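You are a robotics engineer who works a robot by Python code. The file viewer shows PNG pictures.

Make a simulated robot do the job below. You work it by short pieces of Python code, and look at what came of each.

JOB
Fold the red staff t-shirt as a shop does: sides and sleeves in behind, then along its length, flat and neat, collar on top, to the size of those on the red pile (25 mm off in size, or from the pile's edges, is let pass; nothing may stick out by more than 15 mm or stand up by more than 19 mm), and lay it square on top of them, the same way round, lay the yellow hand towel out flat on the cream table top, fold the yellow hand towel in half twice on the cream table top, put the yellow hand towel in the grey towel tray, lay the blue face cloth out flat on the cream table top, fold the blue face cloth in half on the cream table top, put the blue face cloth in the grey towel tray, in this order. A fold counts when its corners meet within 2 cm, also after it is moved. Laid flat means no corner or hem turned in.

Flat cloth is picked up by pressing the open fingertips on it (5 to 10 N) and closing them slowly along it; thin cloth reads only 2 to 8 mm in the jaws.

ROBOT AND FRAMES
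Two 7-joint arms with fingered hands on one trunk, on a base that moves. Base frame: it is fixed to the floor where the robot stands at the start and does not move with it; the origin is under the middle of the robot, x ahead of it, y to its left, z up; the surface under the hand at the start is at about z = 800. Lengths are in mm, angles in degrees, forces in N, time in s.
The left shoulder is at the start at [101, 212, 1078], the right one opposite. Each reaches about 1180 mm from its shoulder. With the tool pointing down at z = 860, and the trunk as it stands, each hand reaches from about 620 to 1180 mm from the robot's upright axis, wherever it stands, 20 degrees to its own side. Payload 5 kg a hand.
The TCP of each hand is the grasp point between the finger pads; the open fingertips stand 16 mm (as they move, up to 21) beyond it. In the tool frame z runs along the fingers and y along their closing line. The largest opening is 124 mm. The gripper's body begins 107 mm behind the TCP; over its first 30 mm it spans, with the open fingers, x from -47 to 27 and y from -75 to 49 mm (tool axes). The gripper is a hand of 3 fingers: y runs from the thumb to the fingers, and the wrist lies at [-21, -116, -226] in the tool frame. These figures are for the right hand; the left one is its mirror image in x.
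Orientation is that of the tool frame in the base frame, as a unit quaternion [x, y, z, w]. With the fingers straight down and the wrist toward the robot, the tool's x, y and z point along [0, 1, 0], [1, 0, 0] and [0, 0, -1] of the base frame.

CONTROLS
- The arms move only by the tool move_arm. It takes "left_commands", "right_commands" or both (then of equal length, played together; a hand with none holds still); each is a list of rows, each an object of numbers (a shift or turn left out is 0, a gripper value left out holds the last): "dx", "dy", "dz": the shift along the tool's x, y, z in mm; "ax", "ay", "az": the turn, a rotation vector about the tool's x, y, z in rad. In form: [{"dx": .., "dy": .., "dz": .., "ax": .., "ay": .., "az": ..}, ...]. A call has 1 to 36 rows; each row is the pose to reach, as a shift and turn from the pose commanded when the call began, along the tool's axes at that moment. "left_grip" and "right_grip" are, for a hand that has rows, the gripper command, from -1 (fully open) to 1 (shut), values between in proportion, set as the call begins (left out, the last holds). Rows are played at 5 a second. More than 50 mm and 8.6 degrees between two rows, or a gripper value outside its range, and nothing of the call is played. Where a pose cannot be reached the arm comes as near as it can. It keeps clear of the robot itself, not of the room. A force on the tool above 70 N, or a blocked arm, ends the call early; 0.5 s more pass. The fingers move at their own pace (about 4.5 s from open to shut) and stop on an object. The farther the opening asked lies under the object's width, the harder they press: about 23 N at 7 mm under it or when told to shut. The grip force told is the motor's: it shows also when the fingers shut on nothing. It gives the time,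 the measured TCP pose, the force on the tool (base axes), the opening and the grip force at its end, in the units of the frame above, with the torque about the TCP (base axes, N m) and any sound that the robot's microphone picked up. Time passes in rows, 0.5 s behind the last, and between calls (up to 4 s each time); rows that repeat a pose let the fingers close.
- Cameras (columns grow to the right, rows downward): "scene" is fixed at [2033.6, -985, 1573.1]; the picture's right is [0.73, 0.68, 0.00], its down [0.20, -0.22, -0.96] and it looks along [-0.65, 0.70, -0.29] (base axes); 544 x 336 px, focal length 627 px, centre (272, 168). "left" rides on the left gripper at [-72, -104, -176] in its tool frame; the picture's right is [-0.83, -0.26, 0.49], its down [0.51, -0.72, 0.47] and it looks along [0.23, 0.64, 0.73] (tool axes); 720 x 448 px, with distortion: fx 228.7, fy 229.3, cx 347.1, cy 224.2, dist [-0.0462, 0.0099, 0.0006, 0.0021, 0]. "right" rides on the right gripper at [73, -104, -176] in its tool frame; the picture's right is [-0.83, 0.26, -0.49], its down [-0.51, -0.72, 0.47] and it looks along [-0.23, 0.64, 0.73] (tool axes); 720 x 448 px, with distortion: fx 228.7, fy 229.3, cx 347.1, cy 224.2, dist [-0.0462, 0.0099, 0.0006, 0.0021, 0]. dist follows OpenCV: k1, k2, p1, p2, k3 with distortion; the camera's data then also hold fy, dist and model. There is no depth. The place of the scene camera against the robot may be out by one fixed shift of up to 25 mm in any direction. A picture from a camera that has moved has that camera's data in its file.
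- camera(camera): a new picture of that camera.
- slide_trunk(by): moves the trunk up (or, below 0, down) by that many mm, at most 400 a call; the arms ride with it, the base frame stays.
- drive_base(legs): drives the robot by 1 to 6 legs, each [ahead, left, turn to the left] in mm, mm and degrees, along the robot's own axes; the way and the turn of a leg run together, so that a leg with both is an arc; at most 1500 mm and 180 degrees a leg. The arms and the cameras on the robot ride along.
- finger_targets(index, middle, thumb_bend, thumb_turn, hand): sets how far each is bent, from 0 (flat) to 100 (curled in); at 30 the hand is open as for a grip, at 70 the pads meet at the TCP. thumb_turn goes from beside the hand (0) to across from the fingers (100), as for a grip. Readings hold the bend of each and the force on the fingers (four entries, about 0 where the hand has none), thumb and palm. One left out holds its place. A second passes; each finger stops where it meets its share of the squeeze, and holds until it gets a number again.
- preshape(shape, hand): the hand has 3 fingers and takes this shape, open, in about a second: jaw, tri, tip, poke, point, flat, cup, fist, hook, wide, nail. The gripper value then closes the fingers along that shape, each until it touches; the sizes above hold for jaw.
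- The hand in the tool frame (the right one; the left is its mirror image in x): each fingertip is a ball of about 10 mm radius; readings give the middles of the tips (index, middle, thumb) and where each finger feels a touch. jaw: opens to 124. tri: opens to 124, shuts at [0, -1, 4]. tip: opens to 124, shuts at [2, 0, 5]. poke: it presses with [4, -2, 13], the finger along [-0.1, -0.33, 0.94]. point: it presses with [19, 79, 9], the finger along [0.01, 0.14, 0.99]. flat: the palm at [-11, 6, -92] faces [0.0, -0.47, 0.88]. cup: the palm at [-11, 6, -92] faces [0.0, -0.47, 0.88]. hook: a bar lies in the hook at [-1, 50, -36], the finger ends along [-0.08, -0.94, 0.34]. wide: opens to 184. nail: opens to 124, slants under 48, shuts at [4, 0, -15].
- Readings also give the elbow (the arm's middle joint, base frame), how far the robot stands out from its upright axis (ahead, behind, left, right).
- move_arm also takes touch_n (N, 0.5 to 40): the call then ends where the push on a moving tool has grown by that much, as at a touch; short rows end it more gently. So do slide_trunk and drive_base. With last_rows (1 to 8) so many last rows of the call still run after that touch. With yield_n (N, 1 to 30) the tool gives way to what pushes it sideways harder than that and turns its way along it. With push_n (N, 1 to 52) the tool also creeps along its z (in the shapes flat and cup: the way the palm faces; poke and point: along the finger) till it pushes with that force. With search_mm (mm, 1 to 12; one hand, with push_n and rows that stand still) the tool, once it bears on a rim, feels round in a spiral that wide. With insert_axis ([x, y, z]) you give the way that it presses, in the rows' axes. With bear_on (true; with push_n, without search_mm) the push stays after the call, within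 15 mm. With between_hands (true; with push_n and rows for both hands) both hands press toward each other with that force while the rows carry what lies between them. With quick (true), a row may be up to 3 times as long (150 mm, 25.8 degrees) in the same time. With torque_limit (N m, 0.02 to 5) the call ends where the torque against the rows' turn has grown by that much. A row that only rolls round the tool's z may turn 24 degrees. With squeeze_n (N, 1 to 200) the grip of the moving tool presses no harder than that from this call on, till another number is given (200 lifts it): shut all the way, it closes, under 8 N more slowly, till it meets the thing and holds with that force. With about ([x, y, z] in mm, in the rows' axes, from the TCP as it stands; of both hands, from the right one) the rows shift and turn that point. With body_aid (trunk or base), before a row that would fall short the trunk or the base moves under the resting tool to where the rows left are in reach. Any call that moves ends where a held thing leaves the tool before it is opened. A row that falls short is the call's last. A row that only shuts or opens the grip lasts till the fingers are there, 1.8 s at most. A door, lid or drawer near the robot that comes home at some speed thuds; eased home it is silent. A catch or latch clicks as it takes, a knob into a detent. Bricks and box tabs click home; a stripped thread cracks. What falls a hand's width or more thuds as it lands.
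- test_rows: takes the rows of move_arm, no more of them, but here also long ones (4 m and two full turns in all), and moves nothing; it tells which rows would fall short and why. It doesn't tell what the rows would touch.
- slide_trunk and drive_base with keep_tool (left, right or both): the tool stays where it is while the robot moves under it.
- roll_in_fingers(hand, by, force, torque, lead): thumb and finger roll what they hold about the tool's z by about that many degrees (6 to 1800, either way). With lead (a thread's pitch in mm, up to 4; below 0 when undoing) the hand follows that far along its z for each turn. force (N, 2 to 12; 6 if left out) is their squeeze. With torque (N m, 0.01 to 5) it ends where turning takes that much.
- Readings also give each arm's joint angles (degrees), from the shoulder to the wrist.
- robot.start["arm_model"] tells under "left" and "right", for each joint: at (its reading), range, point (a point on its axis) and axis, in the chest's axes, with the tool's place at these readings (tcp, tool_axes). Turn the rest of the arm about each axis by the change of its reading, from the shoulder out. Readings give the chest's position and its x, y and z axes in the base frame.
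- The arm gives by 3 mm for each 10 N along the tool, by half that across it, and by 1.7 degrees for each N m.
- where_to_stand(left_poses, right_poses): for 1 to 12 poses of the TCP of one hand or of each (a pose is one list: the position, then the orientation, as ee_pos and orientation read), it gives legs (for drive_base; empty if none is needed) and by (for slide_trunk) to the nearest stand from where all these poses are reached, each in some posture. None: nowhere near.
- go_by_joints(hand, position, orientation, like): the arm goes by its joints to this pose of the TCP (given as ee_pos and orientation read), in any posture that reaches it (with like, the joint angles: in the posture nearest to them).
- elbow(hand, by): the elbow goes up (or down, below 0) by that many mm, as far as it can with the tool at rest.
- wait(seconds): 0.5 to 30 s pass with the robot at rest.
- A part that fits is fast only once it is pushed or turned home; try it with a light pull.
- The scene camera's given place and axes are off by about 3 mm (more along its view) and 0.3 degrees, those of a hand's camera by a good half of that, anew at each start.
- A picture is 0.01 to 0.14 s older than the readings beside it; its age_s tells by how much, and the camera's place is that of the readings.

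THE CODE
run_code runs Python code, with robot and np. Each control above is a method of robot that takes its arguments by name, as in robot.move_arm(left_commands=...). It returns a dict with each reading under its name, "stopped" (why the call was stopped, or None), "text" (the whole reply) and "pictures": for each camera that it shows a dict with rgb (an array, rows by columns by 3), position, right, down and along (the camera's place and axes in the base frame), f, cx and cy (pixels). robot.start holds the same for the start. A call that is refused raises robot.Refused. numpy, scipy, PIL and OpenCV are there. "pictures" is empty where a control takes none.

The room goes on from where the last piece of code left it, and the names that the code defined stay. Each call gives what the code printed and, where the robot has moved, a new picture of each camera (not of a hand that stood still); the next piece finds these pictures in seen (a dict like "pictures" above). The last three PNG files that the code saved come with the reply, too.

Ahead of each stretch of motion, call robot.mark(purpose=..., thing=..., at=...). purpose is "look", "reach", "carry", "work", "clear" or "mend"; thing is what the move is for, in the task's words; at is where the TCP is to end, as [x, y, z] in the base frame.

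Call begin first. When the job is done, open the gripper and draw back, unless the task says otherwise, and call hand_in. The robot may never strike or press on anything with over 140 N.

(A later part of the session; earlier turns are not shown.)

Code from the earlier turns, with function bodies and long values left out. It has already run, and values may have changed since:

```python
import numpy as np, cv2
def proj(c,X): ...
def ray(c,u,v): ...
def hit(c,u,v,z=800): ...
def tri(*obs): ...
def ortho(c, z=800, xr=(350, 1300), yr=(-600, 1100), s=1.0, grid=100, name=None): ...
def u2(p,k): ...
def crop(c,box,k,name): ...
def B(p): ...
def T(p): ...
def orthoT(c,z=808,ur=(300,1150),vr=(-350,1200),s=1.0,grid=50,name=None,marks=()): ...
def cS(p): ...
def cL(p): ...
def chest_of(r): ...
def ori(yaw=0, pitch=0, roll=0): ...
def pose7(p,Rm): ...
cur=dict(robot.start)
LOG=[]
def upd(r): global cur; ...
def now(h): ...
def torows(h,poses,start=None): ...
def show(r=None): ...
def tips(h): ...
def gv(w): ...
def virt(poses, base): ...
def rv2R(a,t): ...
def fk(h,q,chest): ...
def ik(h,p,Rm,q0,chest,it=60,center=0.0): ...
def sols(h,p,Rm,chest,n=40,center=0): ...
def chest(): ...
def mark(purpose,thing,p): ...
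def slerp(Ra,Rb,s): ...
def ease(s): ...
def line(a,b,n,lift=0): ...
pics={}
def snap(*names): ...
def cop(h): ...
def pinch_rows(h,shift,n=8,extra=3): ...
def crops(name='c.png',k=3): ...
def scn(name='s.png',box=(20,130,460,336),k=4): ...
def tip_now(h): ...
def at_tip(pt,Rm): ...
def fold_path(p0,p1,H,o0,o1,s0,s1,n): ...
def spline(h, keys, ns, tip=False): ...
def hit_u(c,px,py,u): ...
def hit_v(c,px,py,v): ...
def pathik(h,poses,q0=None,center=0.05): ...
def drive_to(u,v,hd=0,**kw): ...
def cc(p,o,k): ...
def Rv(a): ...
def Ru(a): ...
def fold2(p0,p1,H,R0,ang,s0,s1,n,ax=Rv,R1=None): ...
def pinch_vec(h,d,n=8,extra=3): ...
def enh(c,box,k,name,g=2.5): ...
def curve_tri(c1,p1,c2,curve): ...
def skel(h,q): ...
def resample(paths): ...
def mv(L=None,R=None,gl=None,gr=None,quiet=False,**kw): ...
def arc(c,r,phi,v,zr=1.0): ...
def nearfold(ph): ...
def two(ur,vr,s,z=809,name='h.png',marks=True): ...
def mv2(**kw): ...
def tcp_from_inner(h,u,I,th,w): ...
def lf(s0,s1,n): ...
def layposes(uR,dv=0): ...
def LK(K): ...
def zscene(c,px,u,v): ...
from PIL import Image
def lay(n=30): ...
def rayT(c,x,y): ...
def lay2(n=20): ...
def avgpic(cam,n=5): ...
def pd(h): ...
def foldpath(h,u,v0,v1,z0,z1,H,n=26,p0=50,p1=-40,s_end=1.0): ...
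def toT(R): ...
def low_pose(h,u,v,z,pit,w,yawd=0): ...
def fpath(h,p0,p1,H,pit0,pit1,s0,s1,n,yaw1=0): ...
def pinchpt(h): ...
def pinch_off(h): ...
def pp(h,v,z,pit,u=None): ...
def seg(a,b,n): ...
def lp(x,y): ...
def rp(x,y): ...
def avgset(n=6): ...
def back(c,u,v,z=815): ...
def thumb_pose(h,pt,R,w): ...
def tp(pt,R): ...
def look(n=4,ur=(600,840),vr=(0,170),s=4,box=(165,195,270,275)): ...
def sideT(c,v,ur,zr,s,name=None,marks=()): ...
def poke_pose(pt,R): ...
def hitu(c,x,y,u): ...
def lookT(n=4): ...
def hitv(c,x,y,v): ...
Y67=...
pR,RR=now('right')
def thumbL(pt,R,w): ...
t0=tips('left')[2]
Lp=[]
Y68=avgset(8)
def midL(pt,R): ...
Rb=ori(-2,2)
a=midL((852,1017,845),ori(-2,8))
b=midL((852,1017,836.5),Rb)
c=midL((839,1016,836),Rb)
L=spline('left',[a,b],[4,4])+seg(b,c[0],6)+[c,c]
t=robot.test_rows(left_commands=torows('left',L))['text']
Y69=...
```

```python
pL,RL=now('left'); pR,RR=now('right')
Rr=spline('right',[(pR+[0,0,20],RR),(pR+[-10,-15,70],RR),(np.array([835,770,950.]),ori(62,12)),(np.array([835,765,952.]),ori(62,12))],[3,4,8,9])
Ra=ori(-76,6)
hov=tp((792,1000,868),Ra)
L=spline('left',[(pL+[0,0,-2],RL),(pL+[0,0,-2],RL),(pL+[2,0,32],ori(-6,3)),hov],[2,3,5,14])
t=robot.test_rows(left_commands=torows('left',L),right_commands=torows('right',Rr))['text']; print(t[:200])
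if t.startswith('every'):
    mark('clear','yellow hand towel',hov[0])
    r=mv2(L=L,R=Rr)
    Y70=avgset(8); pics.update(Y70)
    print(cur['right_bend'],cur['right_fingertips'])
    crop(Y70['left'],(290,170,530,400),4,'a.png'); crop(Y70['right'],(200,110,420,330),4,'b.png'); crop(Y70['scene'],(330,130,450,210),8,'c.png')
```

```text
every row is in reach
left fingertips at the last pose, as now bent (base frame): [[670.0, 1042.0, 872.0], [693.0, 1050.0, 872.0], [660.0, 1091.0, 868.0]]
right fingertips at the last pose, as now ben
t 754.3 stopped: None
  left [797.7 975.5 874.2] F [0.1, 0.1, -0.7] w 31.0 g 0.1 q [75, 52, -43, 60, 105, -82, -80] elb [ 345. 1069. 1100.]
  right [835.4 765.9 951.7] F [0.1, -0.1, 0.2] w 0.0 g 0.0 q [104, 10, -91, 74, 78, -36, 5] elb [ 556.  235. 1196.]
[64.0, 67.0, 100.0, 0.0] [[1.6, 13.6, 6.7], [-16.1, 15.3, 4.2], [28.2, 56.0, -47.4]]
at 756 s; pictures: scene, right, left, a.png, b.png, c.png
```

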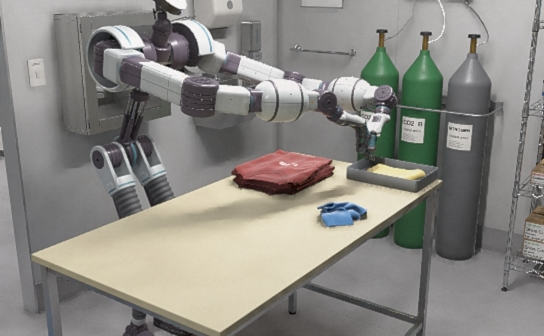

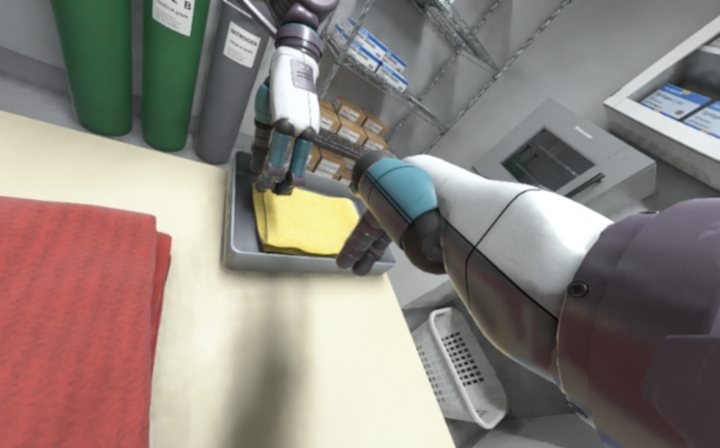

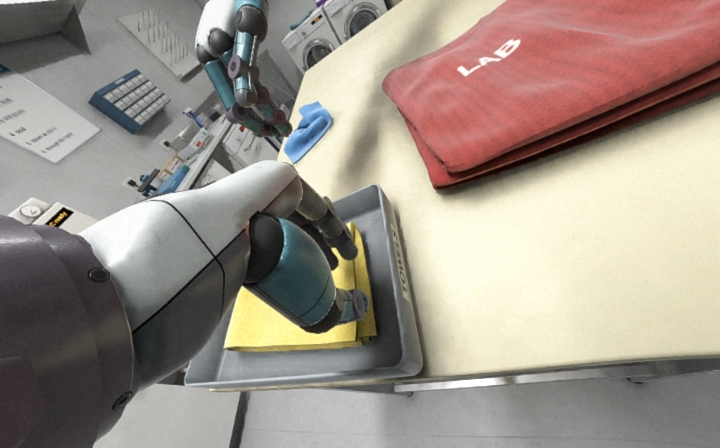

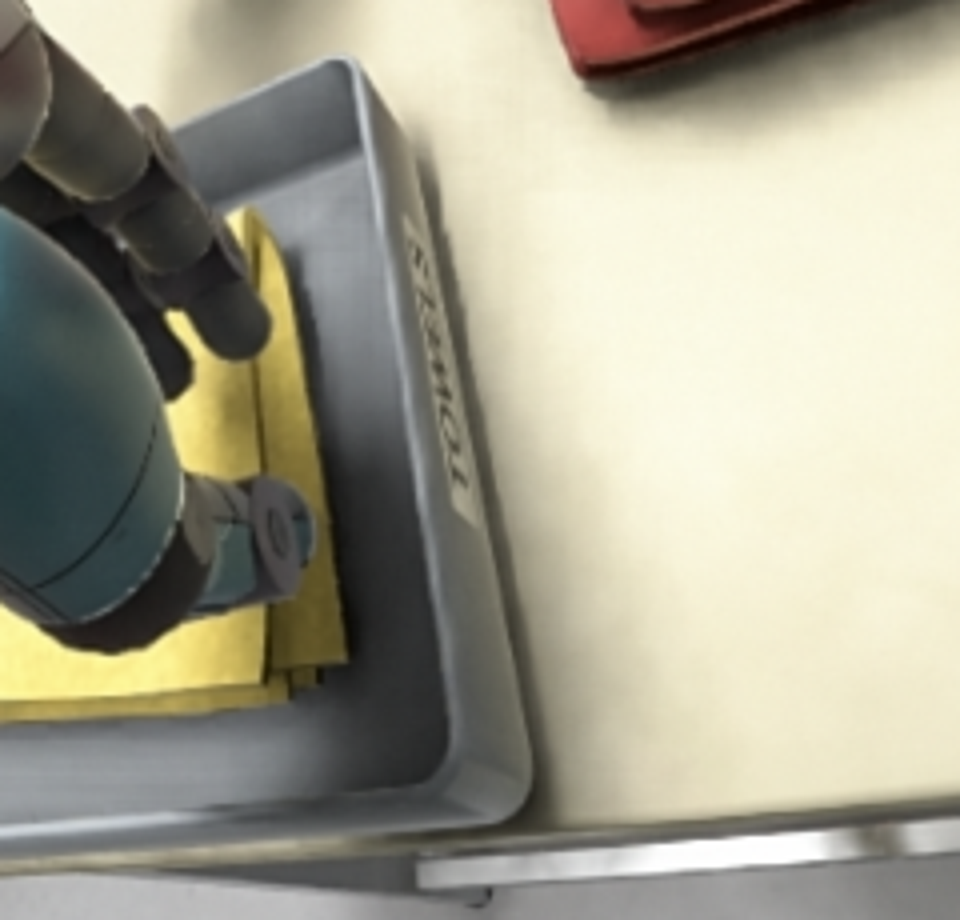

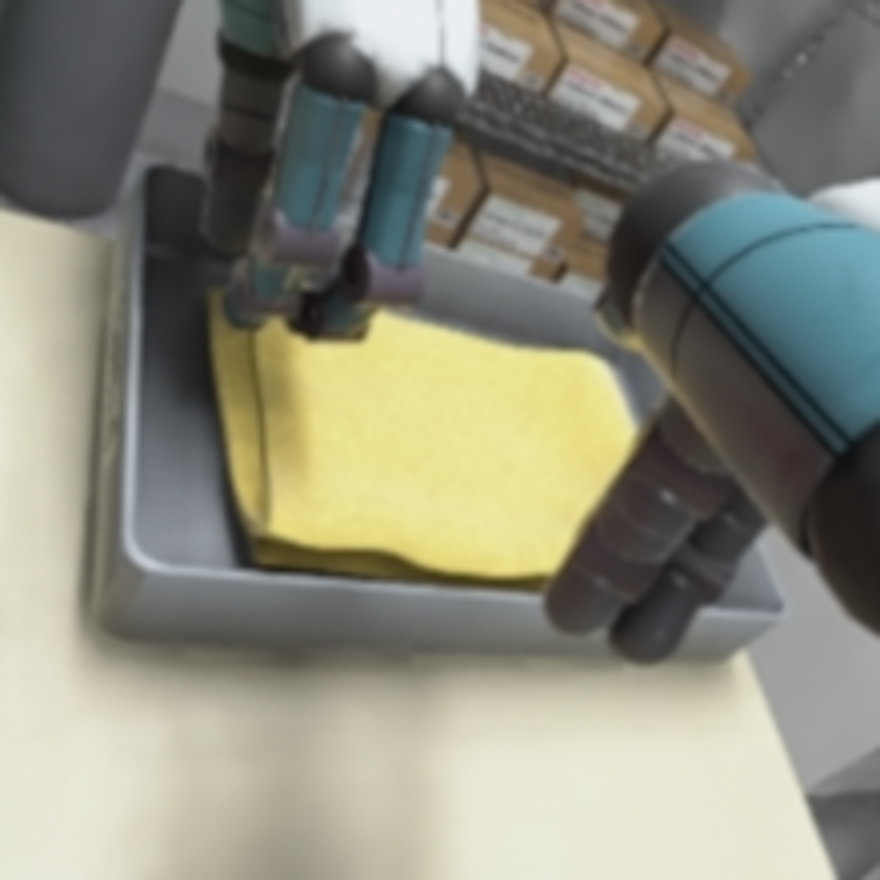

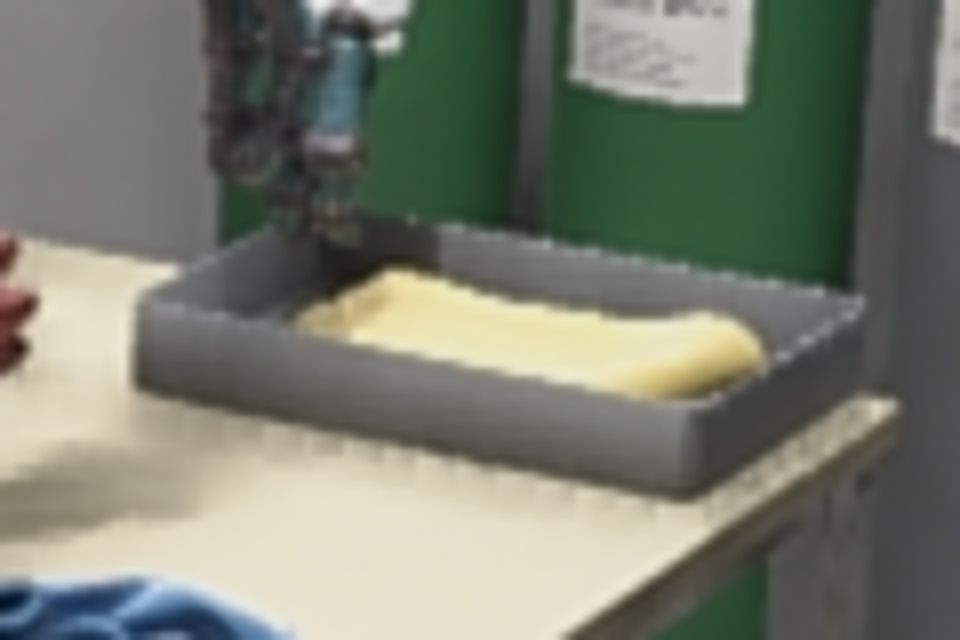

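```python
Y70=avgset(12); pics.update(Y70)
cl=Y70['left']
a=np.array(Image.fromarray(cl['rgb']).crop((335,318,400,363)).resize((1300,900),Image.BICUBIC)).astype(float)
Image.fromarray((255*(a/255)**0.8).astype(np.uint8)).save('a.png')
crop(cl,(210,300,400,380),7,'b.png')
sideT(Y70['scene'],1022,(770,1070),(795,875),4,name='c.png')
print(T(cl['position']).round(0))
```

```text
[ 698. 1076. 1040.]
at 760 s; pictures: a.png, b.png, c.png
```

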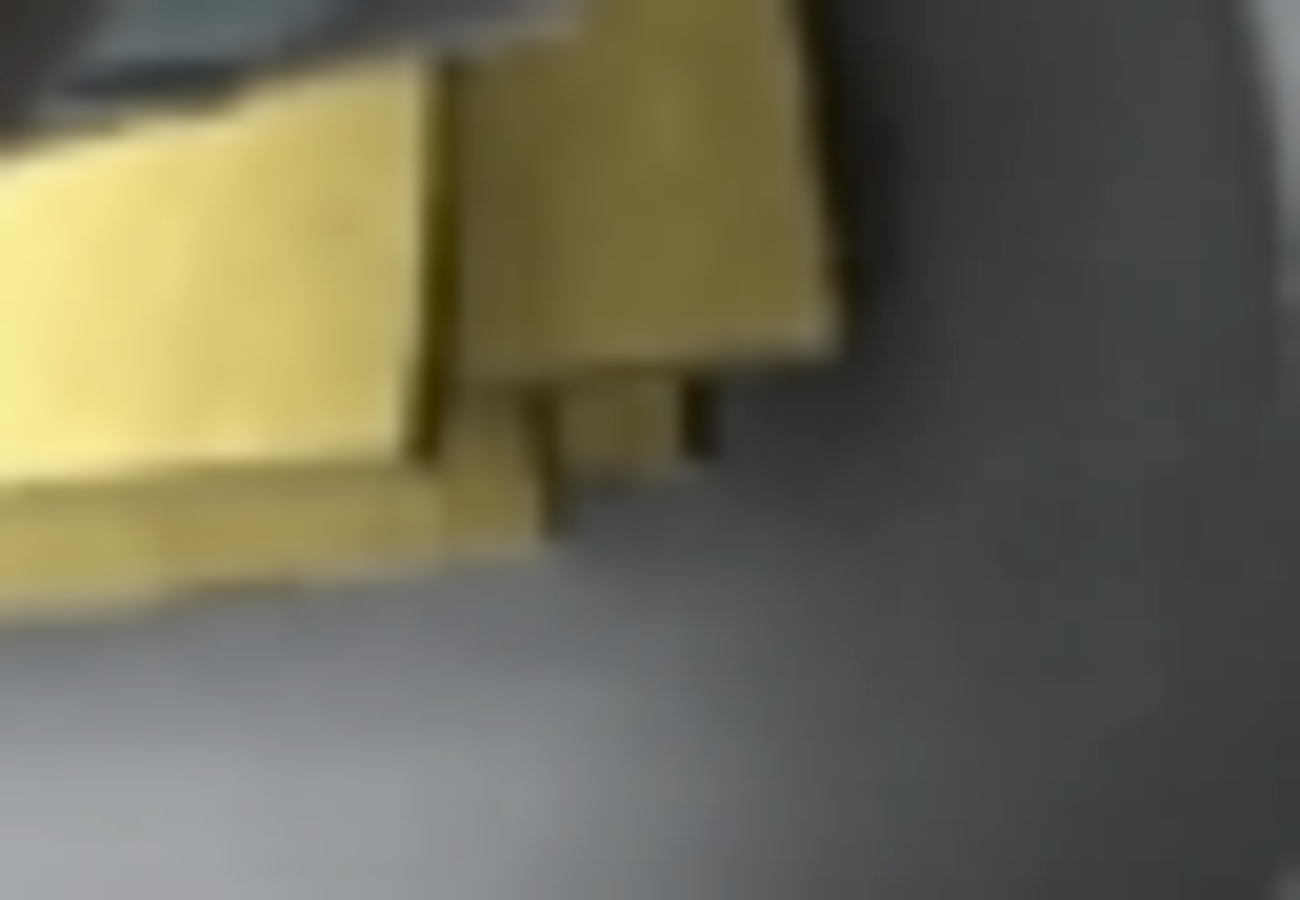

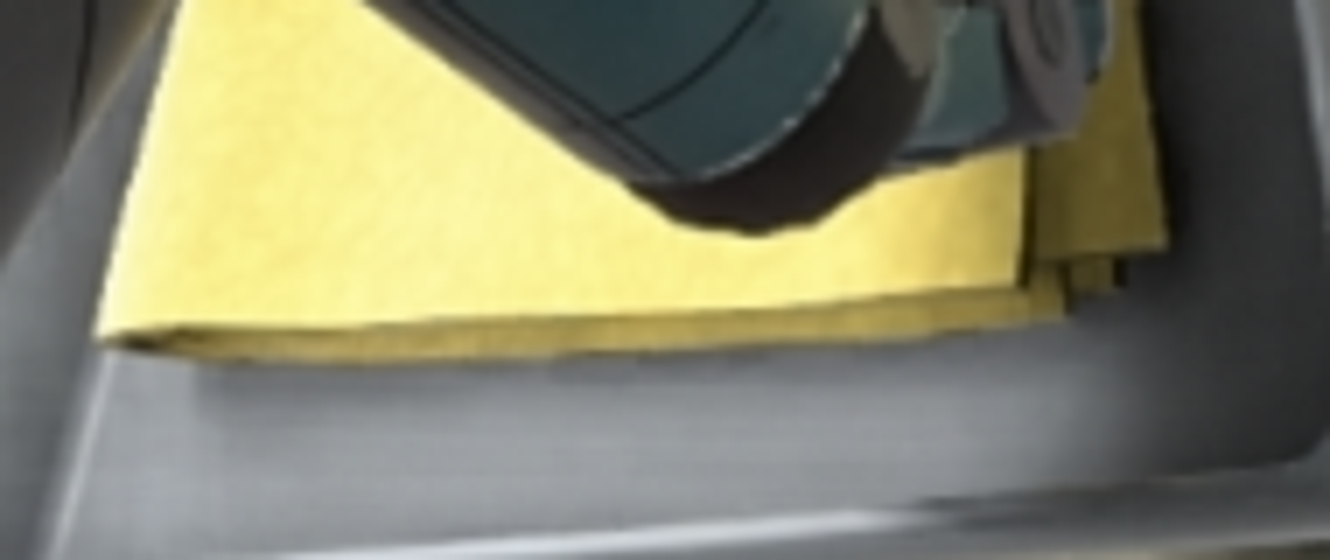

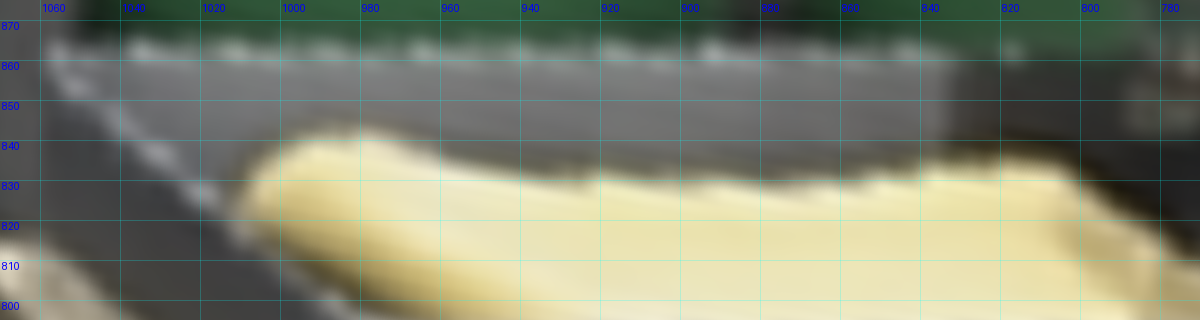

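```python
px=dict(top=(354.5,340.3),sec=(376,334.8),third=(361.3,344.8),bot=(368.5,341))
for k,zs in zip(px,((828,833),(817,822),(814,818),(809,812))): print(k,[T(hit(cl,*px[k],z)).round(1) for z in zs])
crop(Y70['right'],(240,168,280,200),24,'a.png')
X,res=tri((cl,*px['sec']),(Y70['right'],251.6,181.6)); print(T(X).round(1),res)
for nm,p in (('top',(235+298/9-.5,150+188/9-.5)),):
    X,res=tri((cl,*px[nm]),(Y69['right'],*p)); print(nm,T(X).round(1),res)
```

```text
top [array([ 816.4, 1023.8,  828. ]), array([ 813.6, 1025. ,  833. ])]
sec [array([ 798.1, 1018.8,  817. ]), array([ 795.8, 1020.1,  822. ])]
third [array([ 816.5, 1025.5,  814. ]), array([ 814.4, 1026.4,  818. ])]
bot [array([ 810.6, 1021.7,  809. ]), array([ 809.1, 1022.4,  812. ])]
[ 793.2 1019.3  818.8] [np.float64(3.7), np.float64(3.7)]
top [ 811.8 1024.6  830.6] [np.float64(2.8), np.float64(2.8)]
at 760 s; pictures: a.png
```

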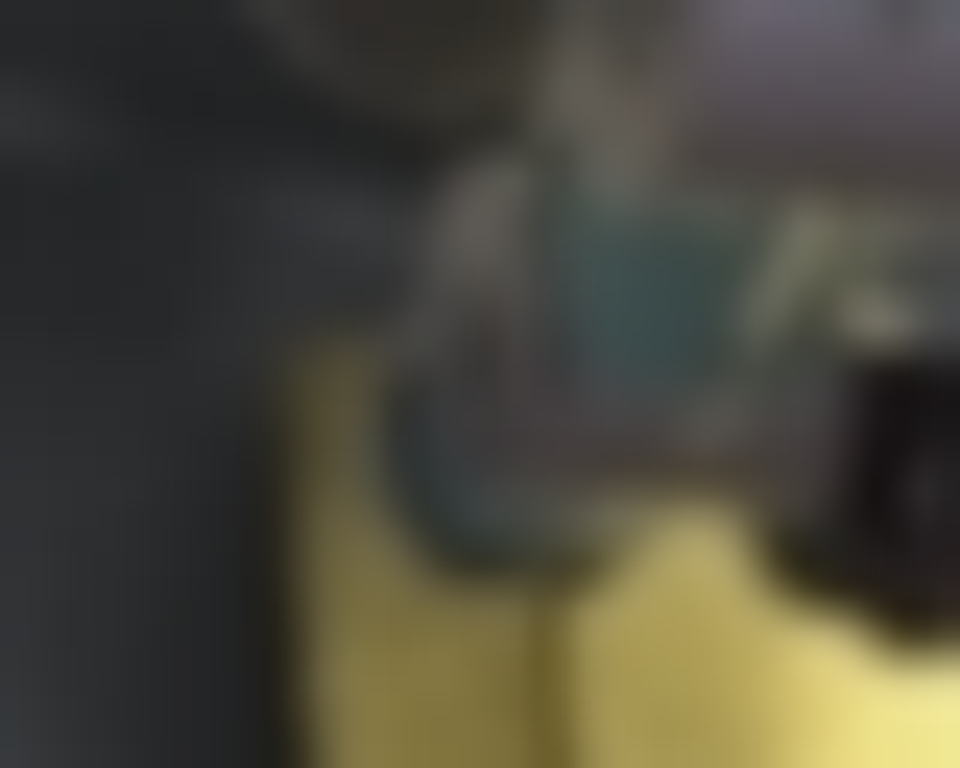

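```python
mark('mend','yellow hand towel',now('right')[0])
r=upd(robot.preshape(shape='jaw',hand='right')); print(r['text'][:1500])
print(cur['right_bend'],cur['right_fingertips'])
```

```text
clock: 760.9
left_ee_pos: [669.0, 1067.8, 874.3]
left_orientation: [0.981, 0.185, 0.008, 0.049]
left_contact_force: [0.2, -0.1, -0.8]
left_moment: [-0.05, 0.02, -0.01]
left_gripper_width: 31.0
left_grip_force: 0.1
left_shape: jaw
left_bend: [61.0, 60.0, 60.0, 100.0]
left_finger forces: [0.0, 0.0, 0.0, 0.0, 0.0, 0.0]
left_fingertips: [[-8.8, 23.8, 4.3], [15.6, 23.9, 4.5], [0.5, -26.2, 4.4]]
left_joint angles: [75.1, 52.2, -43.3, 60.2, 105.4, -81.9, -80.4]
left_elbow: [208.0, 1104.0, 1100.2]
right_ee_pos: [732.7, 864.6, 951.8]
right_orientation: [0.183, 0.978, 0.101, 0.019]
right_contact_force: [0.1, -0.3, 0.2]
right_moment: [0.02, 0.03, 0.01]
right_gripper_width: 2.5
right_grip_force: 0.1
right_shape: jaw
right_bend: [56.0, 53.0, 100.0, 0.0]
right_finger forces: [0.0, 0.0, 0.0, 0.0, 0.0, 0.0]
right_fingertips: [[1.4, 22.8, 9.4], [-15.5, 36.6, 4.9], [28.0, 56.1, -49.1]]
right_joint angles: [104.5, 10.0, -91.4, 73.7, 78.4, -35.8, 4.6]
right_elbow: [521.9, 303.1, 1195.9]
trunk travel left (down, up): [-467.0, 97.0]
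robot x, y, heading: [-40.5, 495.7, 7.4]
stands out: [880.0, 260.0, 720.0, 340.0]
chest position: [4.0, 498.5, 1283.3]
chest axes: [[0.9068, 0.1156, -0.4054], [-0.1265, 0.992, 0.0], [0.4021, 0.0513, 0.9142]]
[56.0, 53.0, 100.0, 0.0] [[1.4, 22.8, 9.4], [-15.5, 36.6, 4.9], [28.0, 56.1, -49.1]]
at 761 s; pictures: scene, right
```

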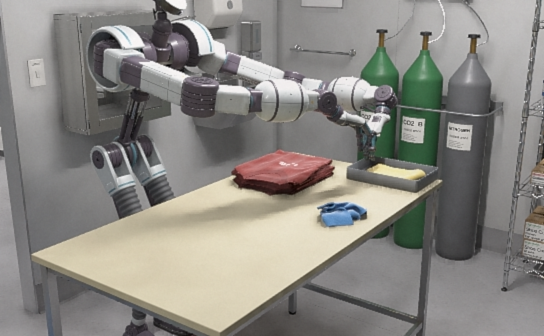

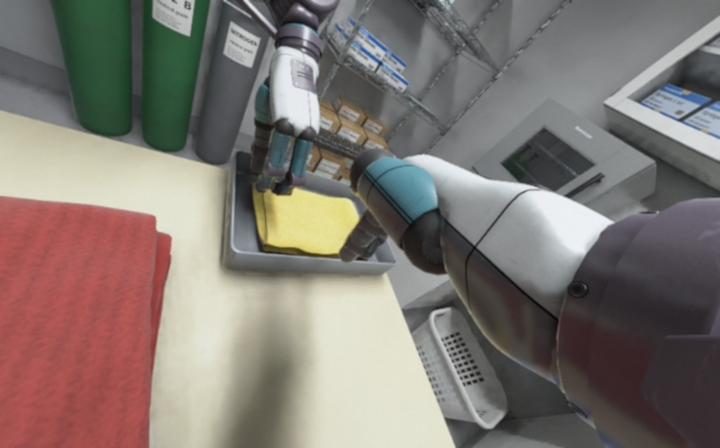

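```python
r=upd(robot.wait(seconds=3)); print(cur['right_bend'],cur['right_fingertips'],cur['right_gripper_width'],cur['right_grip_force'],cur['right_finger forces'])
for e in LOG[-40:]:
    if 'right_bend' in e: print(e.get('clock'),e['right_shape'],e['right_bend'],e['right_gripper_width'],e['right_grip_force'])
```

```text
[32.0, 28.0, 100.0, 0.0] [[-3.6, 66.3, 3.4], [-18.1, 76.1, 4.1], [24.5, 54.6, -53.1]] 53.0 0.0 [0.0, 0.0, 0.0, 0.0, 0.0, 0.0]
621.9 poke [62.0, 93.0, 0.0, 8.0] 0.0 0.0
625.4 poke [63.0, 93.0, 0.0, 5.0] 0.0 0.0
630.8 poke [63.0, 93.0, 0.0, 9.0] 0.0 0.1
632.7 poke [66.0, 93.0, 0.0, 0.0] 0.0 0.2
635.0 poke [63.0, 93.0, 0.0, 0.0] 0.0 0.0
637.5 poke [62.0, 93.0, 0.0, 0.0] 0.0 0.2
639.2 poke [63.0, 93.0, 0.0, 10.0] 0.0 0.0
641.3 poke [64.0, 93.0, 0.0, 9.0] 0.0 0.1
643.6 poke [65.0, 93.0, 0.0, 0.0] 0.0 0.0
646.7 poke [64.0, 93.0, 0.0, 9.0] 0.0 0.0
648.4 poke [66.0, 93.0, 0.0, 0.0] 0.0 0.1
653.1 poke [62.0, 93.0, 0.0, 0.0] 0.0 0.0
654.7 poke [63.0, 93.0, 0.0, 0.0] 0.0 0.1
658.4 poke [64.0, 93.0, 0.0, 0.0] 0.0 0.0
659.5 poke [64.0, 93.0, 0.0, 0.0] 0.0 0.0
664.5 poke [64.0, 93.0, 0.0, 0.0] 0.0 0.0
668.2 poke [64.0, 93.0, 0.0, 0.0] 0.0 0.0
671.7 poke [64.0, 93.0, 0.0, 0.0] 0.0 0.0
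679.2 poke [64.0, 93.0, 0.0, 0.0] 0.0 0.1
686.1 poke [64.0, 93.0, 0.0, 0.0] 0.0 0.0
692.5 poke [64.0, 93.0, 0.0, 0.0] 0.0 0.0
696.6 poke [62.0, 93.0, 0.0, 0.0] 0.0 0.0
702.9 poke [64.0, 93.0, 0.0, 0.0] 0.0 0.1
705.0 poke [64.0, 93.0, 0.0, 0.0] 0.0 0.0
707.8 poke [64.0, 93.0, 0.0, 0.0] 0.0 0.0
710.1 poke [64.0, 93.0, 0.0, 9.0] 0.0 0.0
711.8 poke [64.0, 93.0, 0.0, 8.0] 0.0 0.2
714.7 poke [65.0, 93.0, 0.0, 0.0] 0.0 0.0
720.0 poke [66.0, 93.0, 0.0, 0.0] 0.0 0.1
723.9 poke [66.0, 93.0, 0.0, 0.0] 0.0 0.0
724.8 jaw [32.0, 33.0, 0.0, 0.0] 51.1 0.2
730.0 jaw [33.0, 68.0, 100.0, 0.0] 23.9 2.7
733.4 jaw [41.0, 68.0, 92.0, 0.0] 19.8 0.1
735.6 jaw [54.0, 68.0, 91.0, 0.0] 1.1 0.1
745.9 jaw [65.0, 66.0, 89.0, 0.0] 0.0 0.1
754.3 jaw [64.0, 67.0, 100.0, 0.0] 0.0 0.0
760.9 jaw [56.0, 53.0, 100.0, 0.0] 2.5 0.1
766.0 jaw [32.0, 28.0, 100.0, 0.0] 53.0 0.0
at 766 s; pictures: scene, right
```

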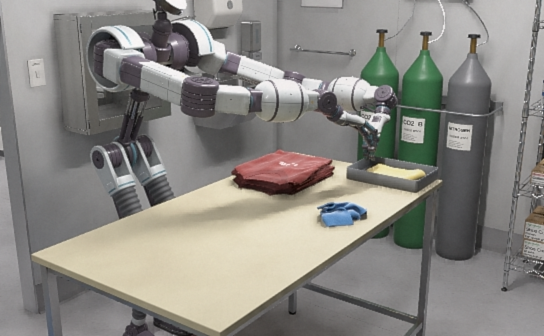

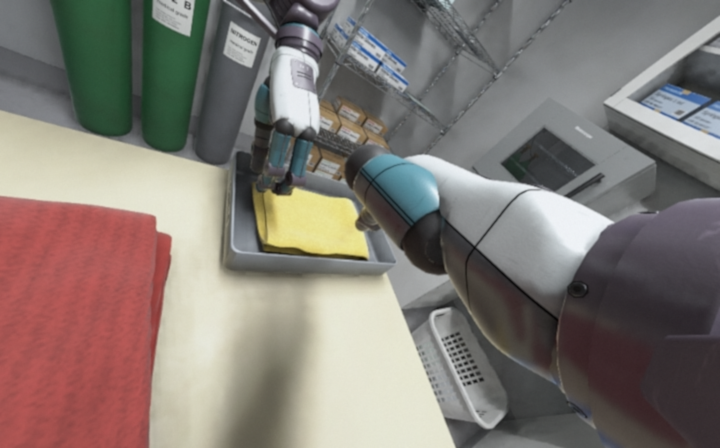

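```python
r=upd(robot.finger_targets(thumb_bend=0,thumb_turn=0,hand='right')); print(cur['right_bend'],cur['right_fingertips'],cur['right_gripper_width'],cur['right_grip_force'],cur['right_finger forces'],cur.get('right_touch'))
for e in LOG[-14:]:
    if 'right_bend' in e: print(e.get('clock'),e['right_shape'],e['right_bend'],e['right_fingertips'][2])
```

```text
[31.0, 30.0, 38.0, 24.0] [[5.0, 71.1, 2.5], [-15.7, 72.1, 4.8], [109.5, -9.6, -47.0]] 127.1 0.0 [0.0, 0.1, 0.1, 0.0, 0.0, 0.0] [None, None, [4.8, -30.0, 16.9]]
714.7 poke [65.0, 93.0, 0.0, 0.0] [59.8, 49.3, -45.6]
720.0 poke [66.0, 93.0, 0.0, 0.0] [59.8, 49.3, -45.6]
723.9 poke [66.0, 93.0, 0.0, 0.0] [59.8, 49.3, -45.6]
724.8 jaw [32.0, 33.0, 0.0, 0.0] [59.7, 49.8, -47.0]
730.0 jaw [33.0, 68.0, 100.0, 0.0] [29.7, 55.8, -46.8]
733.4 jaw [41.0, 68.0, 92.0, 0.0] [28.8, 57.2, -43.8]
735.6 jaw [54.0, 68.0, 91.0, 0.0] [30.7, 56.7, -43.6]
745.9 jaw [65.0, 66.0, 89.0, 0.0] [34.7, 56.8, -45.2]
754.3 jaw [64.0, 67.0, 100.0, 0.0] [28.2, 56.0, -47.4]
760.9 jaw [56.0, 53.0, 100.0, 0.0] [28.0, 56.1, -49.1]
766.0 jaw [32.0, 28.0, 100.0, 0.0] [24.5, 54.6, -53.1]
769.3 fingers [31.0, 30.0, 38.0, 24.0] [109.5, -9.6, -47.0]
at 769 s; pictures: scene, right
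```

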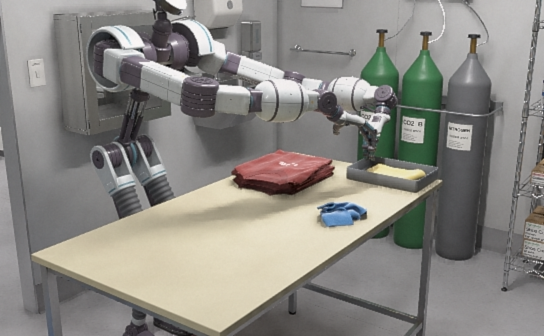

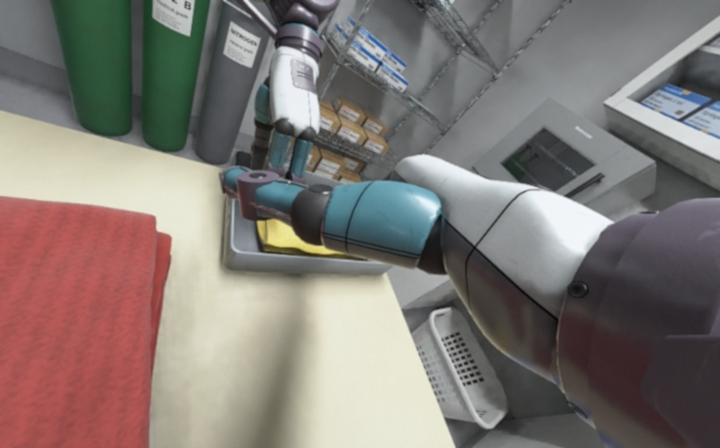

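```python
r=upd(robot.finger_targets(thumb_bend=30,thumb_turn=100,hand='right')); print(cur['right_bend'],cur['right_fingertips'])
r=upd(robot.preshape(shape='jaw',hand='right')); print(cur['right_bend'],cur['right_fingertips'],cur['right_gripper_width'])
pics['right']=robot.camera(camera='right')['pictures']['right']
```

```text
[31.0, 30.0, 27.0, 31.0] [[5.0, 71.1, 2.5], [-15.7, 72.1, 4.8], [108.6, -59.6, -42.7]]
[31.0, 30.0, 30.0, 96.0] [[9.7, 70.6, 3.4], [-15.7, 72.1, 4.8], [2.3, -72.9, 3.0]] 121.8
at 771 s; pictures: scene, right
```

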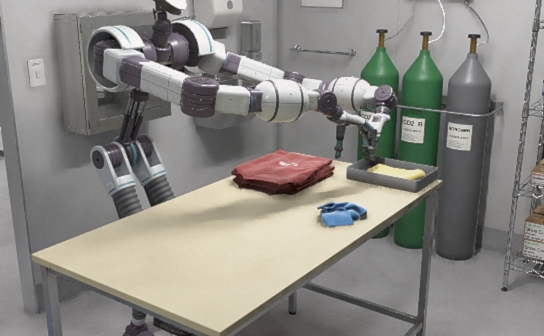

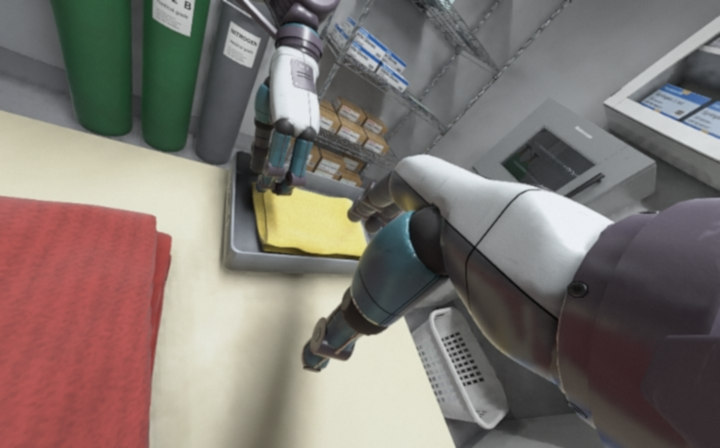

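```python
Rk=ori(28,1); pa=np.array([848,911,850.])
Ra=ori(-78,16)
hov=thumbL((979,1002,866),Ra,20)
pL,RL=now('left')
L=spline('left',[(np.array([890,985,895.]),ori(-77,11)),hov,hov],[7,7,8])
Rr=spline('right',[(np.array([838,830,945.]),ori(48,7)),(pa+[0,0,42],Rk),(pa,Rk)],[9,8,5])
t=robot.test_rows(left_commands=torows('left',L+[thumbL((992,1001,844),Ra,20)]),right_commands=torows('right',Rr+[(pa-[0,0,20],Rk)]))['text']; print(t[:300])
if t.startswith('every'):
    mark('mend','yellow hand towel',pa-[0,0,18])
    r=mv2(L=L,R=Rr,gl=gv(20),gr=gv(42))
    pR,RR=now('right')
    r=mv(R=[(pR+np.array([0,0,-3.5*(i+1)]),RR) for i in range(7)],touch_n=3)
    print(tips('right').round(0),cur['right_finger forces'],tips('left').round(0))
    Y71=avgset(6); pics.update(Y71)
    crop(Y71['left'],(300,170,620,448),3,'a.png'); crop(Y71['right'],(100,130,420,400),3,'b.png'); crop(Y71['scene'],(330,130,450,210),8,'c.png')
```

```text
left hand would fall short: row 8, 9, 10, 11, 12, 13, 14, 15, 16, 17, 18, 19, 20, 21, 22, 23 (row 8: the arm is stretched; short by 14.0 mm and 1.0 degrees; no clear posture reaches the last pose from here; it does with the base 71.0 mm ahead and 71.0 to the left and the trunk moved by -300.0; with
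at 771 s; pictures: scene
```

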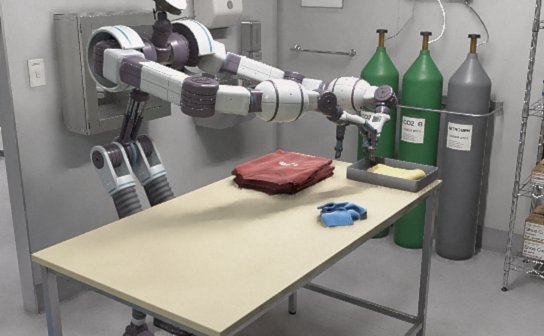

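```python
for yaw,pit,rol in ((-60,16,0),(-45,16,0),(-30,16,0),(-15,16,0),(-60,16,-20),(-60,16,20),(-75,16,-30),(-75,16,30),(-45,20,15),(-45,20,-15)):
    Ra=ori(yaw,pit,rol); hov=thumbL((979,1002,866),Ra,20)
    L=spline('left',[(np.array([880,985,895.]),ori((yaw-76)/2,11,rol/2)),hov,hov],[7,7,8])
    t=robot.test_rows(left_commands=torows('left',L+[thumbL((992,1001,844),Ra,20)]))['text']; print(yaw,pit,rol,toT(Ra)[:,2].round(2),t[:60].replace('\n',' '))
```

```text
-60 16 0 [ 0.14 -0.24 -0.96] left hand would fall short: row 10, 11, 12, 13, 14, 15, 16, 
-45 16 0 [ 0.19 -0.19 -0.96] left hand would fall short: row 13, 14, 15, 16, 17, 18, 19, 
-30 16 0 [ 0.24 -0.14 -0.96] every row is in reach left fingertips at the last pose, as n
-15 16 0 [ 0.27 -0.07 -0.96] every row is in reach left fingertips at the last pose, as n
-60 16 -20 [-0.17 -0.4  -0.9 ] left hand would fall short: row 7, 8, 9, 10, 11, 12, 13, 14,
-60 16 20 [ 0.43 -0.05 -0.9 ] every row is in reach left fingertips at the last pose, as n
-75 16 -30 [-0.42 -0.36 -0.83] left hand would fall short: row 6, 7, 8, 9, 10, 11, 12, 13, 
-75 16 30 [ 0.54 -0.1  -0.83] every row is in reach left fingertips at the last pose, as n
-45 20 15 [ 0.42 -0.05 -0.91] every row is in reach left fingertips at the last pose, as n
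-45 20 -15 [ 0.05 -0.42 -0.91] left hand would fall short: row 9, 10, 11, 12, 13, 14, 15, 1
at 771 s; pictures: scene
```

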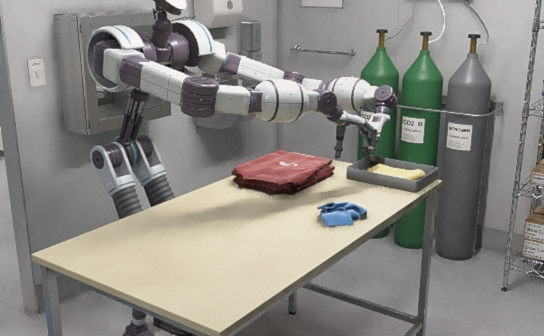

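```python
Rk=ori(28,1); pa=np.array([848,911,850.])
Ra=ori(-45,20,15)
hov=thumbL((979,1002,866),Ra,20)
L=spline('left',[(np.array([885,990,897.]),ori(-61,13,7)),hov,hov],[7,7,8])
Rr=spline('right',[(np.array([838,830,945.]),ori(48,7)),(pa+[0,0,42],Rk),(pa,Rk)],[9,8,5])
t=robot.test_rows(left_commands=torows('left',L+[thumbL((992,1001,844),Ra,20)]),right_commands=torows('right',Rr+[(pa-[0,0,20],Rk)]))['text']; print(t[:300])
if t.startswith('every'):
    mark('mend','yellow hand towel',pa-[0,0,18])
    r=mv2(L=L,R=Rr,gl=gv(20),gr=gv(42))
    pR,RR=now('right')
    r=mv(R=[(pR+np.array([0,0,-3.5*(i+1)]),RR) for i in range(7)],touch_n=3)
    print(tips('right').round(0),cur['right_finger forces'],tips('left').round(0))
    Y71=avgset(6); pics.update(Y71)
    crop(Y71['left'],(300,170,620,448),3,'a.png'); crop(Y71['right'],(100,130,420,400),3,'b.png'); crop(Y71['scene'],(330,130,450,210),8,'c.png')
```

```text
every row is in reach
left fingertips at the last pose, as now bent (base frame): [[887.0, 1083.0, 858.0], [902.0, 1103.0, 864.0], [855.0, 1119.0, 843.0]]
right fingertips at the last pose, as now bent (base frame): [[779.0, 1059.0, 828.0], [795.0, 1039.0, 827.0], [666.0, 969.0, 827.0]]
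t 776.2 stopped: None
  left [991.7 987.3 877.8] F [0.4, -0.4, -0.7] w 21.5 g 0.1 q [77, 41, -37, 46, 100, -48, -74] elb [ 402. 1007. 1076.]
  right [847.9 910.9 850.3] F [0.3, -0.1, 0.6] w 42.4 g 0.0 q [99, -20, -94, 40, 55, -49, 44] elb [ 509.  476. 1159.]
t 778.1 stopped: stopped in row 7 (right hand): the force on the tool changed by as much as was asked; the commanded pose now lies on the row's line, as far along as the tool got
  left [991.5 987.  877.6] F [0.6, -0.5, -0.8] w 21.5 g 0.0 q [77, 41, -37, 46, 100, -48, -74] elb [ 401. 1006. 1075.]
  right [847.3 911.4 833.6] F [0.0, -1.0, 3.1] w 42.9 g 0.0 q [98, -20, -94, 38, 54, -48, 43] elb [ 502.  482. 1149.]
!! stopped in row 7 (right hand): the force on the tool changed by as much as was asked; the commanded pose now lies on the row's line, as far along as the tool got []
[[870. 934. 829.]
 [882. 912. 830.]
 [819. 896. 831.]] [0.1, 0.0, 0.0, 0.0, 0.0, 0.1] [[1001.  967.  878.]
 [1016.  985.  884.]
 [ 979. 1001.  868.]]
at 778 s; pictures: scene, right, left, a.png, b.png, c.png
```

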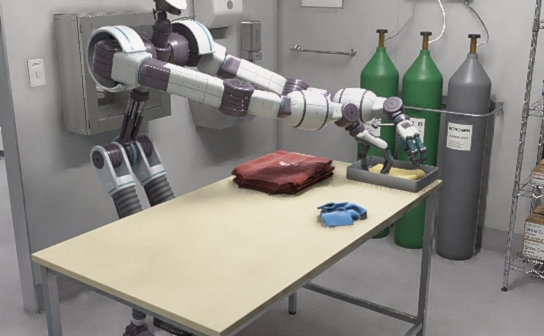

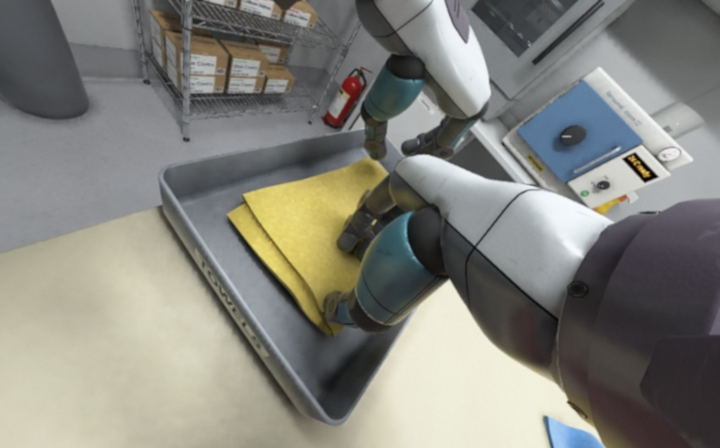

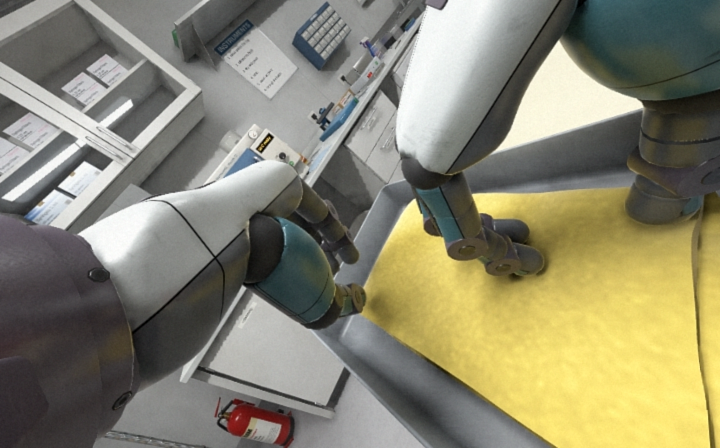

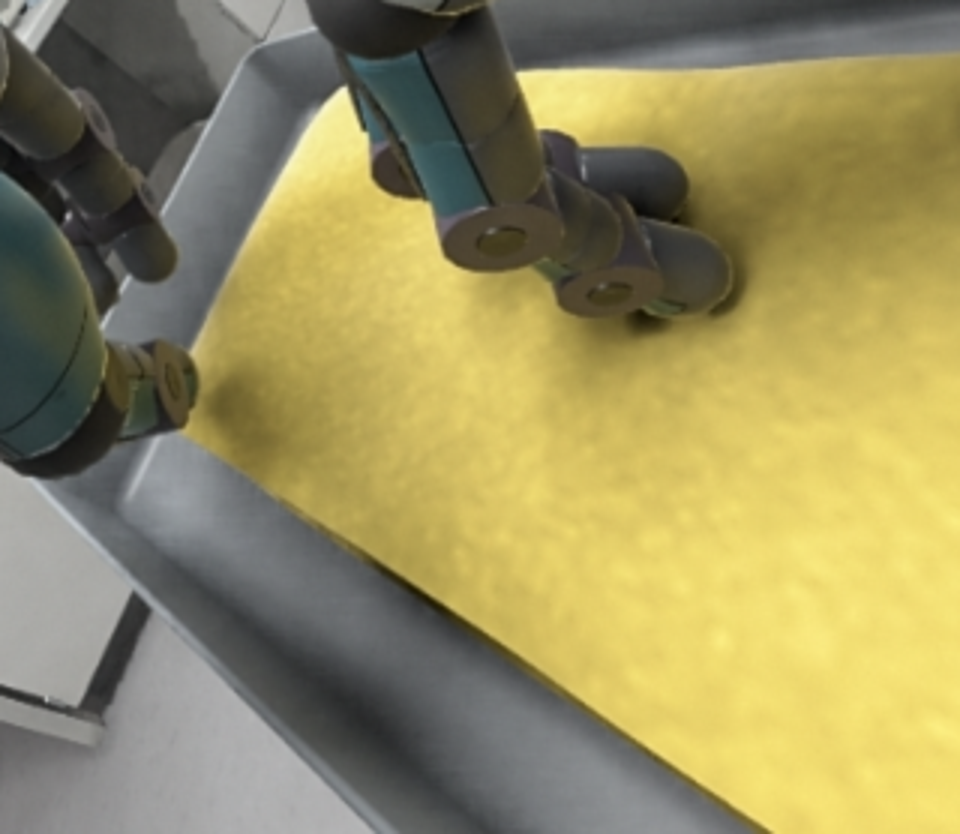

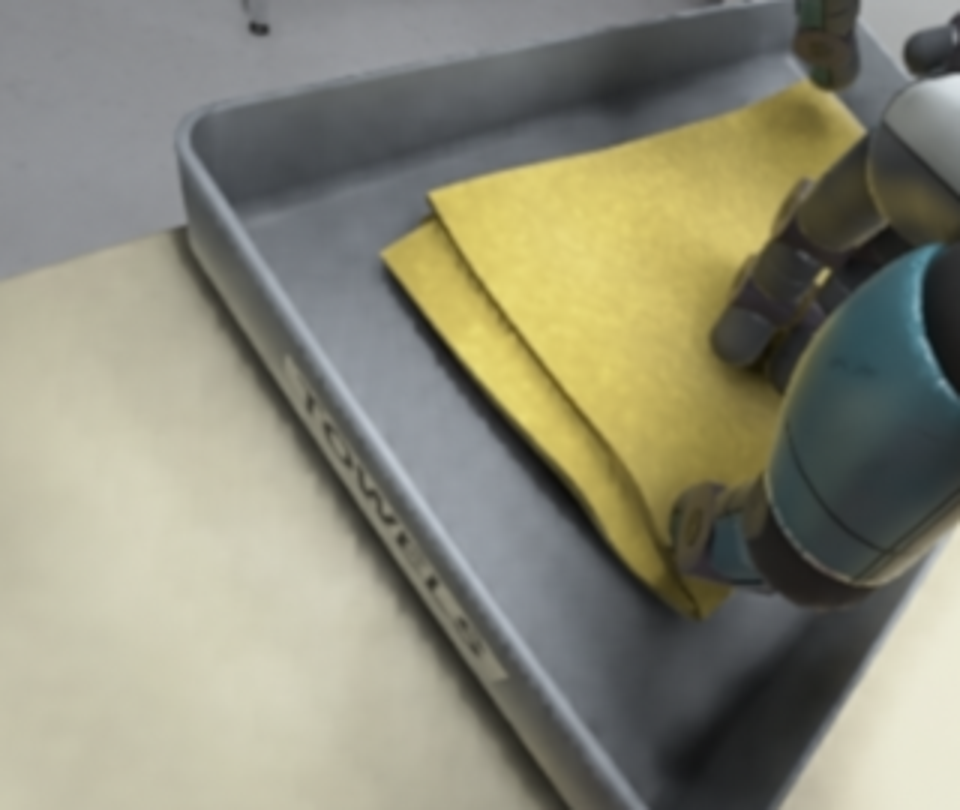

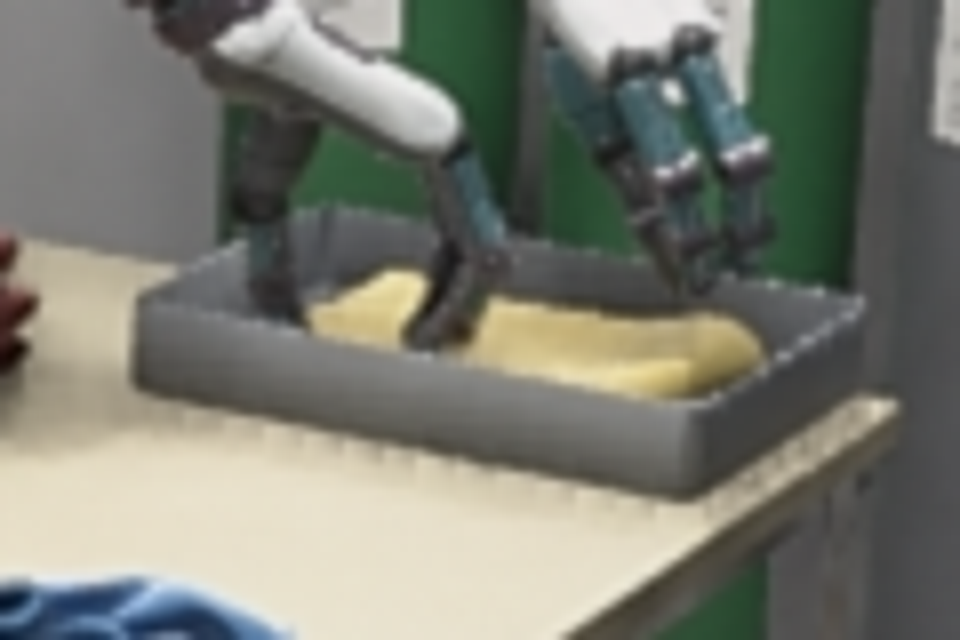

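```python
Ra=now('left')[1]
b=tp((981,1001,845.5),Ra); c=tp((991,1000.5,845),Ra)
L=spline('left',[b],[5])+seg(b,c[0],6)+[c,c]
mark('mend','yellow hand towel',c[0])
r=mv2(L=L)
print(tips('left').round(0),cur['left_finger forces'],cur['left_mean force'])
Y72=avgset(6); pics.update(Y72)
def cmp(Ya,Yb,cam,box,k,name):
    a=Image.fromarray(Ya[cam]['rgb']).crop(box); b=Image.fromarray(Yb[cam]['rgb']).crop(box)
    a=a.resize((a.width*k,a.height*k),Image.BICUBIC); b=b.resize((b.width*k,b.height*k),Image.BICUBIC)
    I=Image.new('RGB',(a.width*2,a.height)); I.paste(a,(0,0)); I.paste(b,(a.width,0)); I.save(name)
cmp(Y71,Y72,'right',(215,180,275,240),12,'a.png'); cmp(Y71,Y72,'right',(320,135,410,205),8,'b.png'); cmp(Y71,Y72,'scene',(360,150,440,190),9,'c.png')
```

```text
t 781.2 stopped: None
  left [1002.9  987.4  855.2] F [0.3, -0.2, -0.7] w 21.5 g 0.1 q [79, 38, -35, 39, 100, -48, -80] elb [ 420.  984. 1074.]
  right [847.3 911.4 833.7] F [0.4, 0.2, 2.4] w 40.5 g 6.2 q [98, -20, -94, 38, 54, -48, 43] elb [ 502.  482. 1149.]
[[1012.  967.  856.]
 [1028.  986.  861.]
 [ 990. 1001.  846.]] [0.0, 0.0, 0.0, 0.0, 0.1, 0.0] [0.38, -0.25, -0.72]
at 781 s; pictures: scene, right, left, a.png, b.png, c.png
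```

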